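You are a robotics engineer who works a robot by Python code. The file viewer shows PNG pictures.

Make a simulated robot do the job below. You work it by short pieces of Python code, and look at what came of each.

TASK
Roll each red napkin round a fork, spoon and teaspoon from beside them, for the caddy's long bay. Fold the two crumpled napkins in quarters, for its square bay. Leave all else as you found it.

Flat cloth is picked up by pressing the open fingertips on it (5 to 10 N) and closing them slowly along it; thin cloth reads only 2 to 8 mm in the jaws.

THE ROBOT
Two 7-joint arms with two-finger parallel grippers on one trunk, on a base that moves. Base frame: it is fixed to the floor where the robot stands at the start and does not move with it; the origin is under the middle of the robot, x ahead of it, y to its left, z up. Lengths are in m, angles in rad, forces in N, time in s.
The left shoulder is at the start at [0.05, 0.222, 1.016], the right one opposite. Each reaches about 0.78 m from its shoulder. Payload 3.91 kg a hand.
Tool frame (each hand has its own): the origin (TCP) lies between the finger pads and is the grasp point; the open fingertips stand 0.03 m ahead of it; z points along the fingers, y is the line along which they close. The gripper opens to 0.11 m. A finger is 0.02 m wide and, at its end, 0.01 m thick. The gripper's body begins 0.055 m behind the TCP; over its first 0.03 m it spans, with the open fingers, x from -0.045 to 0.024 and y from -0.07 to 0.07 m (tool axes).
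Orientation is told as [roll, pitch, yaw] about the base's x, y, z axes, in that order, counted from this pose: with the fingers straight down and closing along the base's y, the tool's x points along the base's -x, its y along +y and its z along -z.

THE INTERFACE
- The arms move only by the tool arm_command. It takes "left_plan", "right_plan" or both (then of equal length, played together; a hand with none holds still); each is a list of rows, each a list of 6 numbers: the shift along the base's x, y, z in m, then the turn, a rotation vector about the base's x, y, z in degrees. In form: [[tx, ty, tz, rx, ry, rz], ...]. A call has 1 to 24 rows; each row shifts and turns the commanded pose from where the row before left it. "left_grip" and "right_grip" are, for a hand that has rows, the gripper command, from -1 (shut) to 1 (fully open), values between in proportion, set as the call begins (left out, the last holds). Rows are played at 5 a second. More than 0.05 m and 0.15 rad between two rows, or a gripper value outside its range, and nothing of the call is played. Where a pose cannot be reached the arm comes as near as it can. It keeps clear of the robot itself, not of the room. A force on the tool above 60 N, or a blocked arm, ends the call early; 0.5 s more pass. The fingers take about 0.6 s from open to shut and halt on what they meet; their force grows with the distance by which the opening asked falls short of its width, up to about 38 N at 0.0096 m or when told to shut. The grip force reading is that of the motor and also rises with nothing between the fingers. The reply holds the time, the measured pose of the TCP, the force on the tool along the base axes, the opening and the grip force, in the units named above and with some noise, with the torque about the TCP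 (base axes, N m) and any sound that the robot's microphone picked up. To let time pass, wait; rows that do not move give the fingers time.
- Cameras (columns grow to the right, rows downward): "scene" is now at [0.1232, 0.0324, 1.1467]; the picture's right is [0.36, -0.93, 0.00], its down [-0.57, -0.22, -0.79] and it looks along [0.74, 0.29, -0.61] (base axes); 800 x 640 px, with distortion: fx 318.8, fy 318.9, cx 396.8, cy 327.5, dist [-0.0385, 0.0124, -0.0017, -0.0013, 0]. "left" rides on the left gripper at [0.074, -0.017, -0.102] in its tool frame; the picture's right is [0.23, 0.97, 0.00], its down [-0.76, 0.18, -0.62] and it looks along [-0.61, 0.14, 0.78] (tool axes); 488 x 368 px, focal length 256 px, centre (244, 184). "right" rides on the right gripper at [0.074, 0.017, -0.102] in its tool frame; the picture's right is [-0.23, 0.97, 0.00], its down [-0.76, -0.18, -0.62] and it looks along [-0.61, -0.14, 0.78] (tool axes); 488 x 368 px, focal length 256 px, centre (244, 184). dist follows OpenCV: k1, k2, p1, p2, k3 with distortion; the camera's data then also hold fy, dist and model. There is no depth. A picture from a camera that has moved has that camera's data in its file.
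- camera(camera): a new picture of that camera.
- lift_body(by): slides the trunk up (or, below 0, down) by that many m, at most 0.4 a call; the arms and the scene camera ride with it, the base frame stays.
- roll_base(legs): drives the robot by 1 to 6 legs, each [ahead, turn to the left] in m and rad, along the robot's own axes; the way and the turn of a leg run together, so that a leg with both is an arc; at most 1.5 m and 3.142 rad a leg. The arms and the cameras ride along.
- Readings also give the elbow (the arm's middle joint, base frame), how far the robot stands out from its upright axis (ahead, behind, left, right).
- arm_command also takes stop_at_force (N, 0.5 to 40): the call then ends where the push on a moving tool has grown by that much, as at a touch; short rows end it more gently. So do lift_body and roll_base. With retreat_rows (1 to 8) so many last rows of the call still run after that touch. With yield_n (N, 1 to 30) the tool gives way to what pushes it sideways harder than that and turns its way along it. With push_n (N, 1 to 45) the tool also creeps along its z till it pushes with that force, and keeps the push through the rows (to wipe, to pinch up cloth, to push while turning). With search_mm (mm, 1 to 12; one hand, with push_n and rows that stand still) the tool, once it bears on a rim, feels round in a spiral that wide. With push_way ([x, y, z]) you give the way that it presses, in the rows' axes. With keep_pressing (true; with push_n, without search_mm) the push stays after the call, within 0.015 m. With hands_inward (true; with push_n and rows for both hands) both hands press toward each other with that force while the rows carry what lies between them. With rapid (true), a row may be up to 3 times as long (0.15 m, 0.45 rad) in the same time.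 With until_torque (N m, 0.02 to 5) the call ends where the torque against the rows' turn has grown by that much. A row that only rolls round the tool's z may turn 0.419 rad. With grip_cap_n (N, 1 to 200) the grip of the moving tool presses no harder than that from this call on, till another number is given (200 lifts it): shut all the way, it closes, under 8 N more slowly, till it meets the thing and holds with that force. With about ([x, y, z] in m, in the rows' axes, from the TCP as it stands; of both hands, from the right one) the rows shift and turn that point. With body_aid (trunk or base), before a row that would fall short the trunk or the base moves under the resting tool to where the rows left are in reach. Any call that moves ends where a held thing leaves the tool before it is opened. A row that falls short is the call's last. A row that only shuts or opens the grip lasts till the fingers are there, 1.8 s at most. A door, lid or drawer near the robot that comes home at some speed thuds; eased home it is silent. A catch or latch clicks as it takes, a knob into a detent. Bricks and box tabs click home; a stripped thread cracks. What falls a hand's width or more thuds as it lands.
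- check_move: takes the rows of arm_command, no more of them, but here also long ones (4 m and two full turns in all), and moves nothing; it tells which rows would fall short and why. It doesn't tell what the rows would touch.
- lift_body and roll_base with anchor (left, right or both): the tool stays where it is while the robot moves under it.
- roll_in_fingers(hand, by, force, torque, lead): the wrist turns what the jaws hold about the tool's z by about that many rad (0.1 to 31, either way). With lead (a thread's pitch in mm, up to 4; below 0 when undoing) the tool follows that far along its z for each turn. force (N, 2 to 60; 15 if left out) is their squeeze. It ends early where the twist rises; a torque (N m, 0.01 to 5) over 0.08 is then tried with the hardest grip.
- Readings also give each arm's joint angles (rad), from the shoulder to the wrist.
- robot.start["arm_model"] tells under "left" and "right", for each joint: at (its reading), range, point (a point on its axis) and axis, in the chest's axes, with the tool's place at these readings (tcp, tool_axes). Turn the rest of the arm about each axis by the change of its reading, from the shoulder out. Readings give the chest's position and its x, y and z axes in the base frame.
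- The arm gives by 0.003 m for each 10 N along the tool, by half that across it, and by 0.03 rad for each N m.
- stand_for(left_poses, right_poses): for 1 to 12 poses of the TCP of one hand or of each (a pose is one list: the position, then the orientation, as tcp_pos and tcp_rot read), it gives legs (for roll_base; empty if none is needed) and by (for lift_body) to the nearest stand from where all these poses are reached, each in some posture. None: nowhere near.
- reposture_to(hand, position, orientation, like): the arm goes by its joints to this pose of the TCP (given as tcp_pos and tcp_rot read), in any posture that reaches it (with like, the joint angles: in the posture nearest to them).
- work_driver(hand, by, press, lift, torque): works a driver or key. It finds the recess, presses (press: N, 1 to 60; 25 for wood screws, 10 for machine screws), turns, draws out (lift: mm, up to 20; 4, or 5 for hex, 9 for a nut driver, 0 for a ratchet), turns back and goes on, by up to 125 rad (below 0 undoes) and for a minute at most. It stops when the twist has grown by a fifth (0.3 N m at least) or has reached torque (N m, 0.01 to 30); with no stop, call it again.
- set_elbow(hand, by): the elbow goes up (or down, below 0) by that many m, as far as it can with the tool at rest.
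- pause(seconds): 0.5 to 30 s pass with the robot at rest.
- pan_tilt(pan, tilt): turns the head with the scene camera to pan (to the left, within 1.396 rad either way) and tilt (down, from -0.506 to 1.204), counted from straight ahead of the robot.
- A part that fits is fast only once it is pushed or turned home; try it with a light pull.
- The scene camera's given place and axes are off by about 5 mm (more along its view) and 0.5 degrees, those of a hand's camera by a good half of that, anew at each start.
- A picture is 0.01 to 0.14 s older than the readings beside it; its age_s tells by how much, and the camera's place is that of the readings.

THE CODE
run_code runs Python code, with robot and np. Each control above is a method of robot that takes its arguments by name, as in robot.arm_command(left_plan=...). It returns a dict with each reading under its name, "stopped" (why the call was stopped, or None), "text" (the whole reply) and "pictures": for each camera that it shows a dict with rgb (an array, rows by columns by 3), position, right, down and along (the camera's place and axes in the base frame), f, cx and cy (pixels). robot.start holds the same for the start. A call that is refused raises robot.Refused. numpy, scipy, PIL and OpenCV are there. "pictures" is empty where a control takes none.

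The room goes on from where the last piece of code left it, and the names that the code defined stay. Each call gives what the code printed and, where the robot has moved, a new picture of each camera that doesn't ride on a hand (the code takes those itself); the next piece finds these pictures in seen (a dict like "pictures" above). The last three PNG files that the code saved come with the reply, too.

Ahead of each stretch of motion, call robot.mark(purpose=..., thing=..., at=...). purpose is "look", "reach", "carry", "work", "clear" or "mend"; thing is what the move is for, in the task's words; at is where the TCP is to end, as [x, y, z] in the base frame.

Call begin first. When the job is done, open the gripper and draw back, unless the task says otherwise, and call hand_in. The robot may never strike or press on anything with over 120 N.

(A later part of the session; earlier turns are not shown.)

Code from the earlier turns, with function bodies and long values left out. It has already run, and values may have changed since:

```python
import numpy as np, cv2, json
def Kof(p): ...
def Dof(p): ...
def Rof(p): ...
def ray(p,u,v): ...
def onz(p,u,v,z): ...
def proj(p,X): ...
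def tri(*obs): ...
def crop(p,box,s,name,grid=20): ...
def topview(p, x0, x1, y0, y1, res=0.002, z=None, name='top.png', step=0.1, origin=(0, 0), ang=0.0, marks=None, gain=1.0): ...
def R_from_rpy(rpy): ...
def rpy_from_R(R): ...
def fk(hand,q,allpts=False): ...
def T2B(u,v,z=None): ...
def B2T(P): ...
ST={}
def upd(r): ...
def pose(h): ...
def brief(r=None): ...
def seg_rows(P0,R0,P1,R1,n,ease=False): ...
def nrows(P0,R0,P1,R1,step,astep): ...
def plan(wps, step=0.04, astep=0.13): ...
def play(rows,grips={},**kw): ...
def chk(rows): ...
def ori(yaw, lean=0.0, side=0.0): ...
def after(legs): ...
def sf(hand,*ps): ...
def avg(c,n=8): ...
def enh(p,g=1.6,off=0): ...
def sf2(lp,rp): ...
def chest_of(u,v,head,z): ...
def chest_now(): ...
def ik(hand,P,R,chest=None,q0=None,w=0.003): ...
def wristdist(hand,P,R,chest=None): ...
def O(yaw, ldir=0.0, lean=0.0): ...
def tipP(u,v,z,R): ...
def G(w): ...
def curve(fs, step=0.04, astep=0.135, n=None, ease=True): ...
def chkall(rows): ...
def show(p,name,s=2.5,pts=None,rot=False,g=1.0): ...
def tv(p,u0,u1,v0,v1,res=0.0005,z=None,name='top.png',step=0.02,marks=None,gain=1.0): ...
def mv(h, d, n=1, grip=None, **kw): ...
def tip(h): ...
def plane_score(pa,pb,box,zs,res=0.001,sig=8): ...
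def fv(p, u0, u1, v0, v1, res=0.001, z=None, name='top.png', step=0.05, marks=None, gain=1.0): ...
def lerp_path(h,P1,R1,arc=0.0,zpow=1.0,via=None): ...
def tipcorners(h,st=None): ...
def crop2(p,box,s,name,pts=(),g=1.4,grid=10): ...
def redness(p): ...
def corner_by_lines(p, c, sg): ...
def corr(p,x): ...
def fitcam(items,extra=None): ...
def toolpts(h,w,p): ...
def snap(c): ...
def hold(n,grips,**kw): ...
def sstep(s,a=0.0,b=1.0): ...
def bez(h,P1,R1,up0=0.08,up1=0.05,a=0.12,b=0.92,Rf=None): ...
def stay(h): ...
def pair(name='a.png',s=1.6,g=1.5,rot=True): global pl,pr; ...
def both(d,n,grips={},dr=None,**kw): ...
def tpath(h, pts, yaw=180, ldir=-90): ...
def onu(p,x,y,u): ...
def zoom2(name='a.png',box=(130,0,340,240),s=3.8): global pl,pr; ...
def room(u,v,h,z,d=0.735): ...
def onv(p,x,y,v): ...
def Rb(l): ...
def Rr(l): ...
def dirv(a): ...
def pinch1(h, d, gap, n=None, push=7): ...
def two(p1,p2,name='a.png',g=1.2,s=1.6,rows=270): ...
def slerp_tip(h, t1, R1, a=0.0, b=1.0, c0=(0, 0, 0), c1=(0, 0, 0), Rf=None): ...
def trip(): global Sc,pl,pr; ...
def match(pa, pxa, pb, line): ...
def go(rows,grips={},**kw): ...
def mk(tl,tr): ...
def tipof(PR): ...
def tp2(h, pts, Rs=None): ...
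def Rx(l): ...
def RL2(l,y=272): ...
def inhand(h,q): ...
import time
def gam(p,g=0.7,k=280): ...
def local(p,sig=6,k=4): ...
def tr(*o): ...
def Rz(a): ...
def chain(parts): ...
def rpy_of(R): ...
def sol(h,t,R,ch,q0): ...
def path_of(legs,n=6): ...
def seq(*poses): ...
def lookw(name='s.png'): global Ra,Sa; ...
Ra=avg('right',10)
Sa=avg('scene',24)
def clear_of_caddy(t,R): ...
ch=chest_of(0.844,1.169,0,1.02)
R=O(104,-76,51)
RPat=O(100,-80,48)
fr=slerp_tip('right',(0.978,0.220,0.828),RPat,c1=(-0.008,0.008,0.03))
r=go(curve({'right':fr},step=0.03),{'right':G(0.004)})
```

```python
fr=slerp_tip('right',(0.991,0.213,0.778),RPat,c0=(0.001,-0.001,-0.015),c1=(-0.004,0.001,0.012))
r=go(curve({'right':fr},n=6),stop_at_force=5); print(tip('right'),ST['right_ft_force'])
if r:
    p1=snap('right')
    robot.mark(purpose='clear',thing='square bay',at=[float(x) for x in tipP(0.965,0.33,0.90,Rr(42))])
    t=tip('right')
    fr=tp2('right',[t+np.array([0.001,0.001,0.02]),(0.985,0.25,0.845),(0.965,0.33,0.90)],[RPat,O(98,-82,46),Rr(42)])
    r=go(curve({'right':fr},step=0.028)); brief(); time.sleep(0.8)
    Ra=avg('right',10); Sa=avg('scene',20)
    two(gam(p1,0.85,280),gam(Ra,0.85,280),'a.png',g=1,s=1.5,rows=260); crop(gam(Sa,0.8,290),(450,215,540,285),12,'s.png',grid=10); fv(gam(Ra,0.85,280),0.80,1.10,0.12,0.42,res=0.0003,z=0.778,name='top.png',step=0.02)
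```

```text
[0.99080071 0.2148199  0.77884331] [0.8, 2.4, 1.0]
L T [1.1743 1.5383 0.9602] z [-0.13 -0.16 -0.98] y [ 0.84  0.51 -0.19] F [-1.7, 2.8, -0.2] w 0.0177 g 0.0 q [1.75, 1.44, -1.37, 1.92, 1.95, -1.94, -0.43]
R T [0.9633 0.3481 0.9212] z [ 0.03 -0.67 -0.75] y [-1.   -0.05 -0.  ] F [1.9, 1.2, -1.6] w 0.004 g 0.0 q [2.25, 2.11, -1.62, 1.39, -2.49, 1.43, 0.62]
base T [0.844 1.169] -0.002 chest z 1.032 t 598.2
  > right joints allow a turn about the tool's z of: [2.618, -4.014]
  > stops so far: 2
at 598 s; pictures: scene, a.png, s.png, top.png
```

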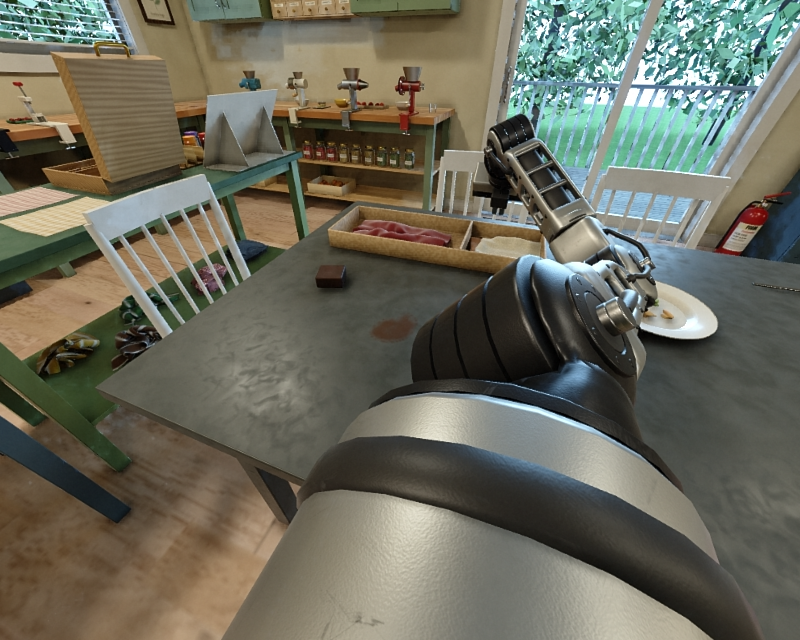

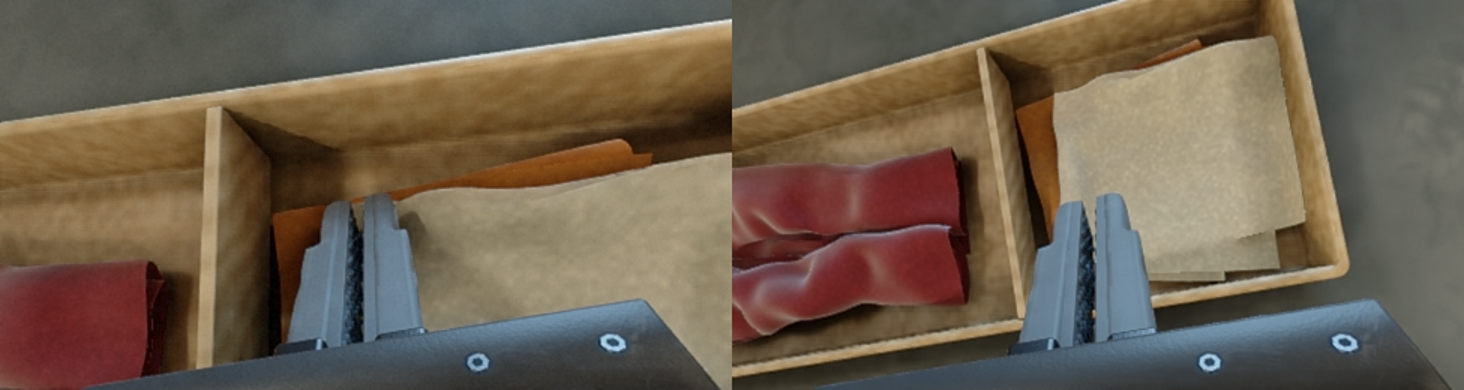

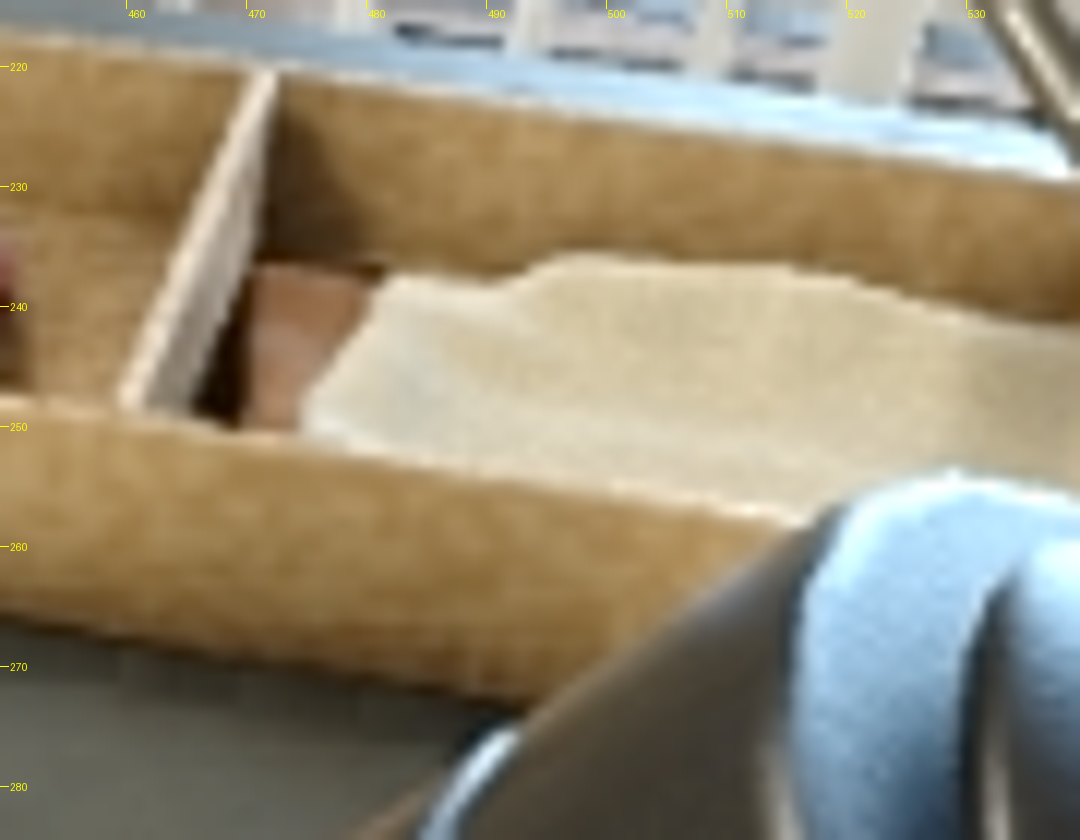

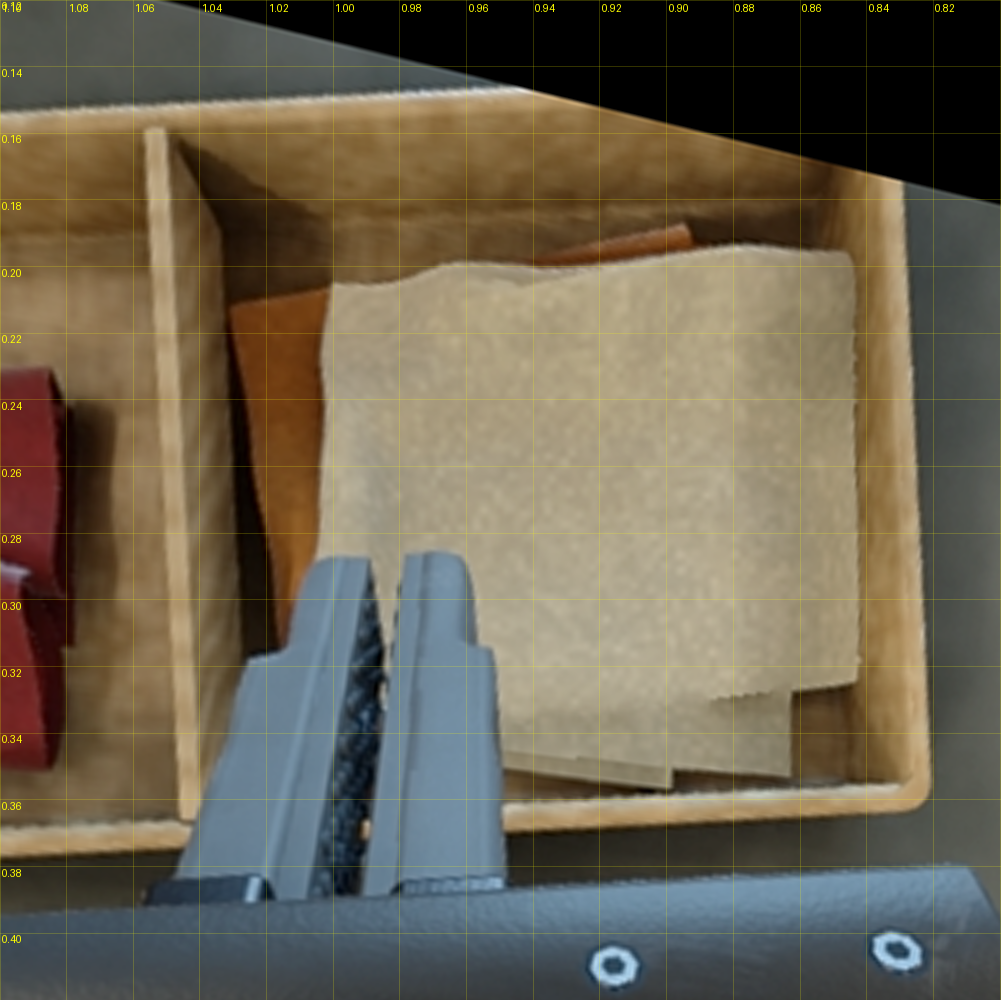

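```python
RE=O(105,-75,42)
robot.mark(purpose='clear',thing='caddy',at=[float(x) for x in tipP(1.14,0.50,1.01,RE)])
fr=slerp_tip('right',(1.14,0.50,1.01),RE,c0=(0.02,0.03,0.05))
r=go(curve({'right':fr,'left':stay('left')},step=0.04),{'right':1,'left':1}); brief()
Ra=avg('right',10); Sa=avg('scene',10)
show(gam(Ra,0.85,280),'a.png',2.4); fv(gam(Ra,0.8,290),0.80,1.45,0.12,0.44,res=0.0005,z=0.785,name='top.png')
```

```text
L T [1.1743 1.5381 0.9604] z [-0.13 -0.16 -0.98] y [ 0.84  0.51 -0.19] F [-1.6, 2.9, -1.0] w 0.1099 g 0.1 q [1.75, 1.44, -1.37, 1.92, 1.95, -1.94, -0.43]
R T [1.1356 0.5199 1.0327] z [ 0.17 -0.65 -0.74] y [-0.97 -0.25  0.01] F [-0.1, 1.2, 0.4] w 0.11 g 0.0 q [2.22, 1.76, -1.61, 1.8, -2.31, 1.9, 1.0]
base T [0.844 1.169] -0.002 chest z 1.0312 t 600.2
  > left joints allow a turn about the tool's z of: [2.443, -3.316]
  > right joints allow a turn about the tool's z of: [2.094, -4.014]
  > stops so far: 2
at 600 s; pictures: scene, a.png, top.png
```

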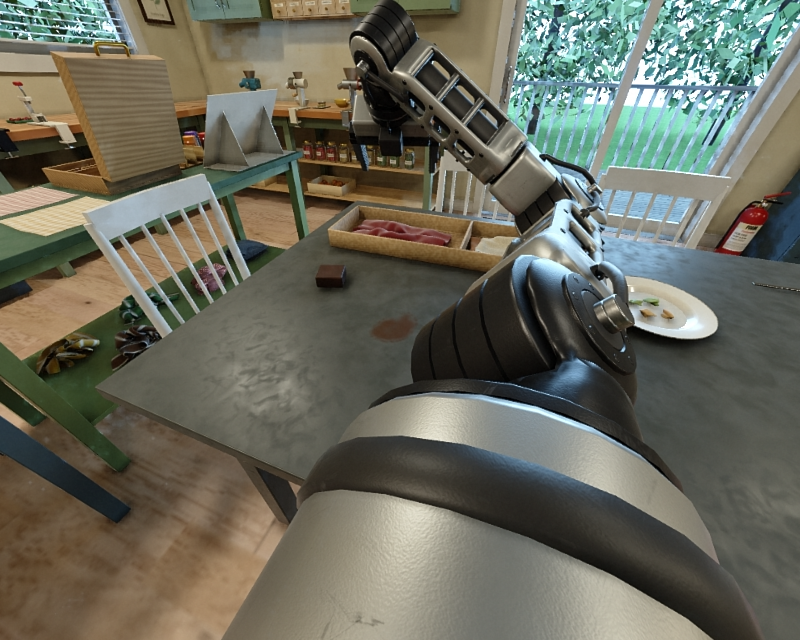

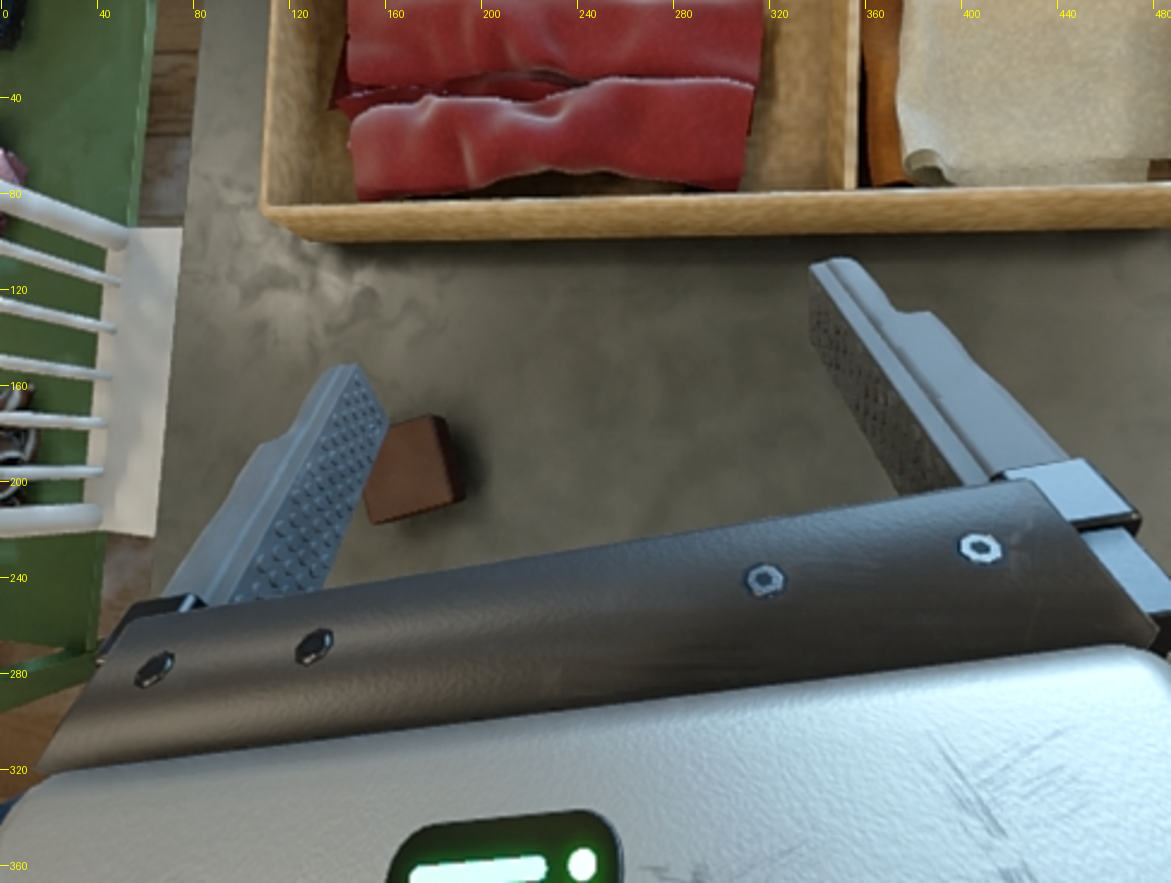

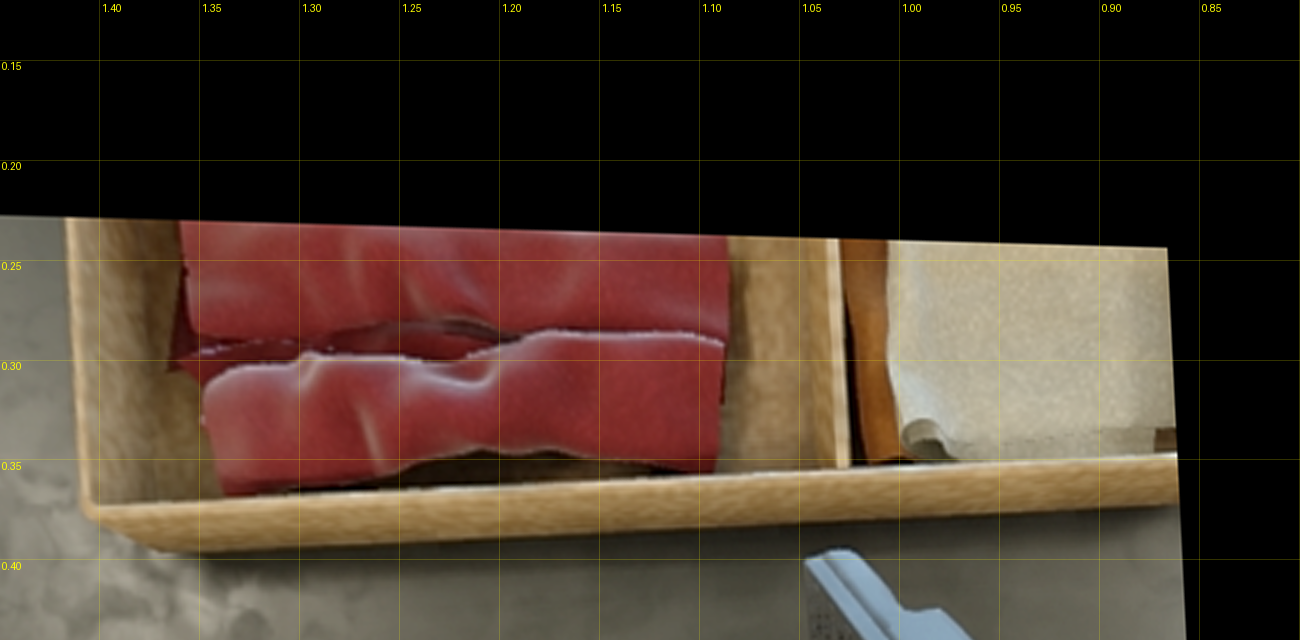

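Request:
hand_in()

```text
Handed in.
```

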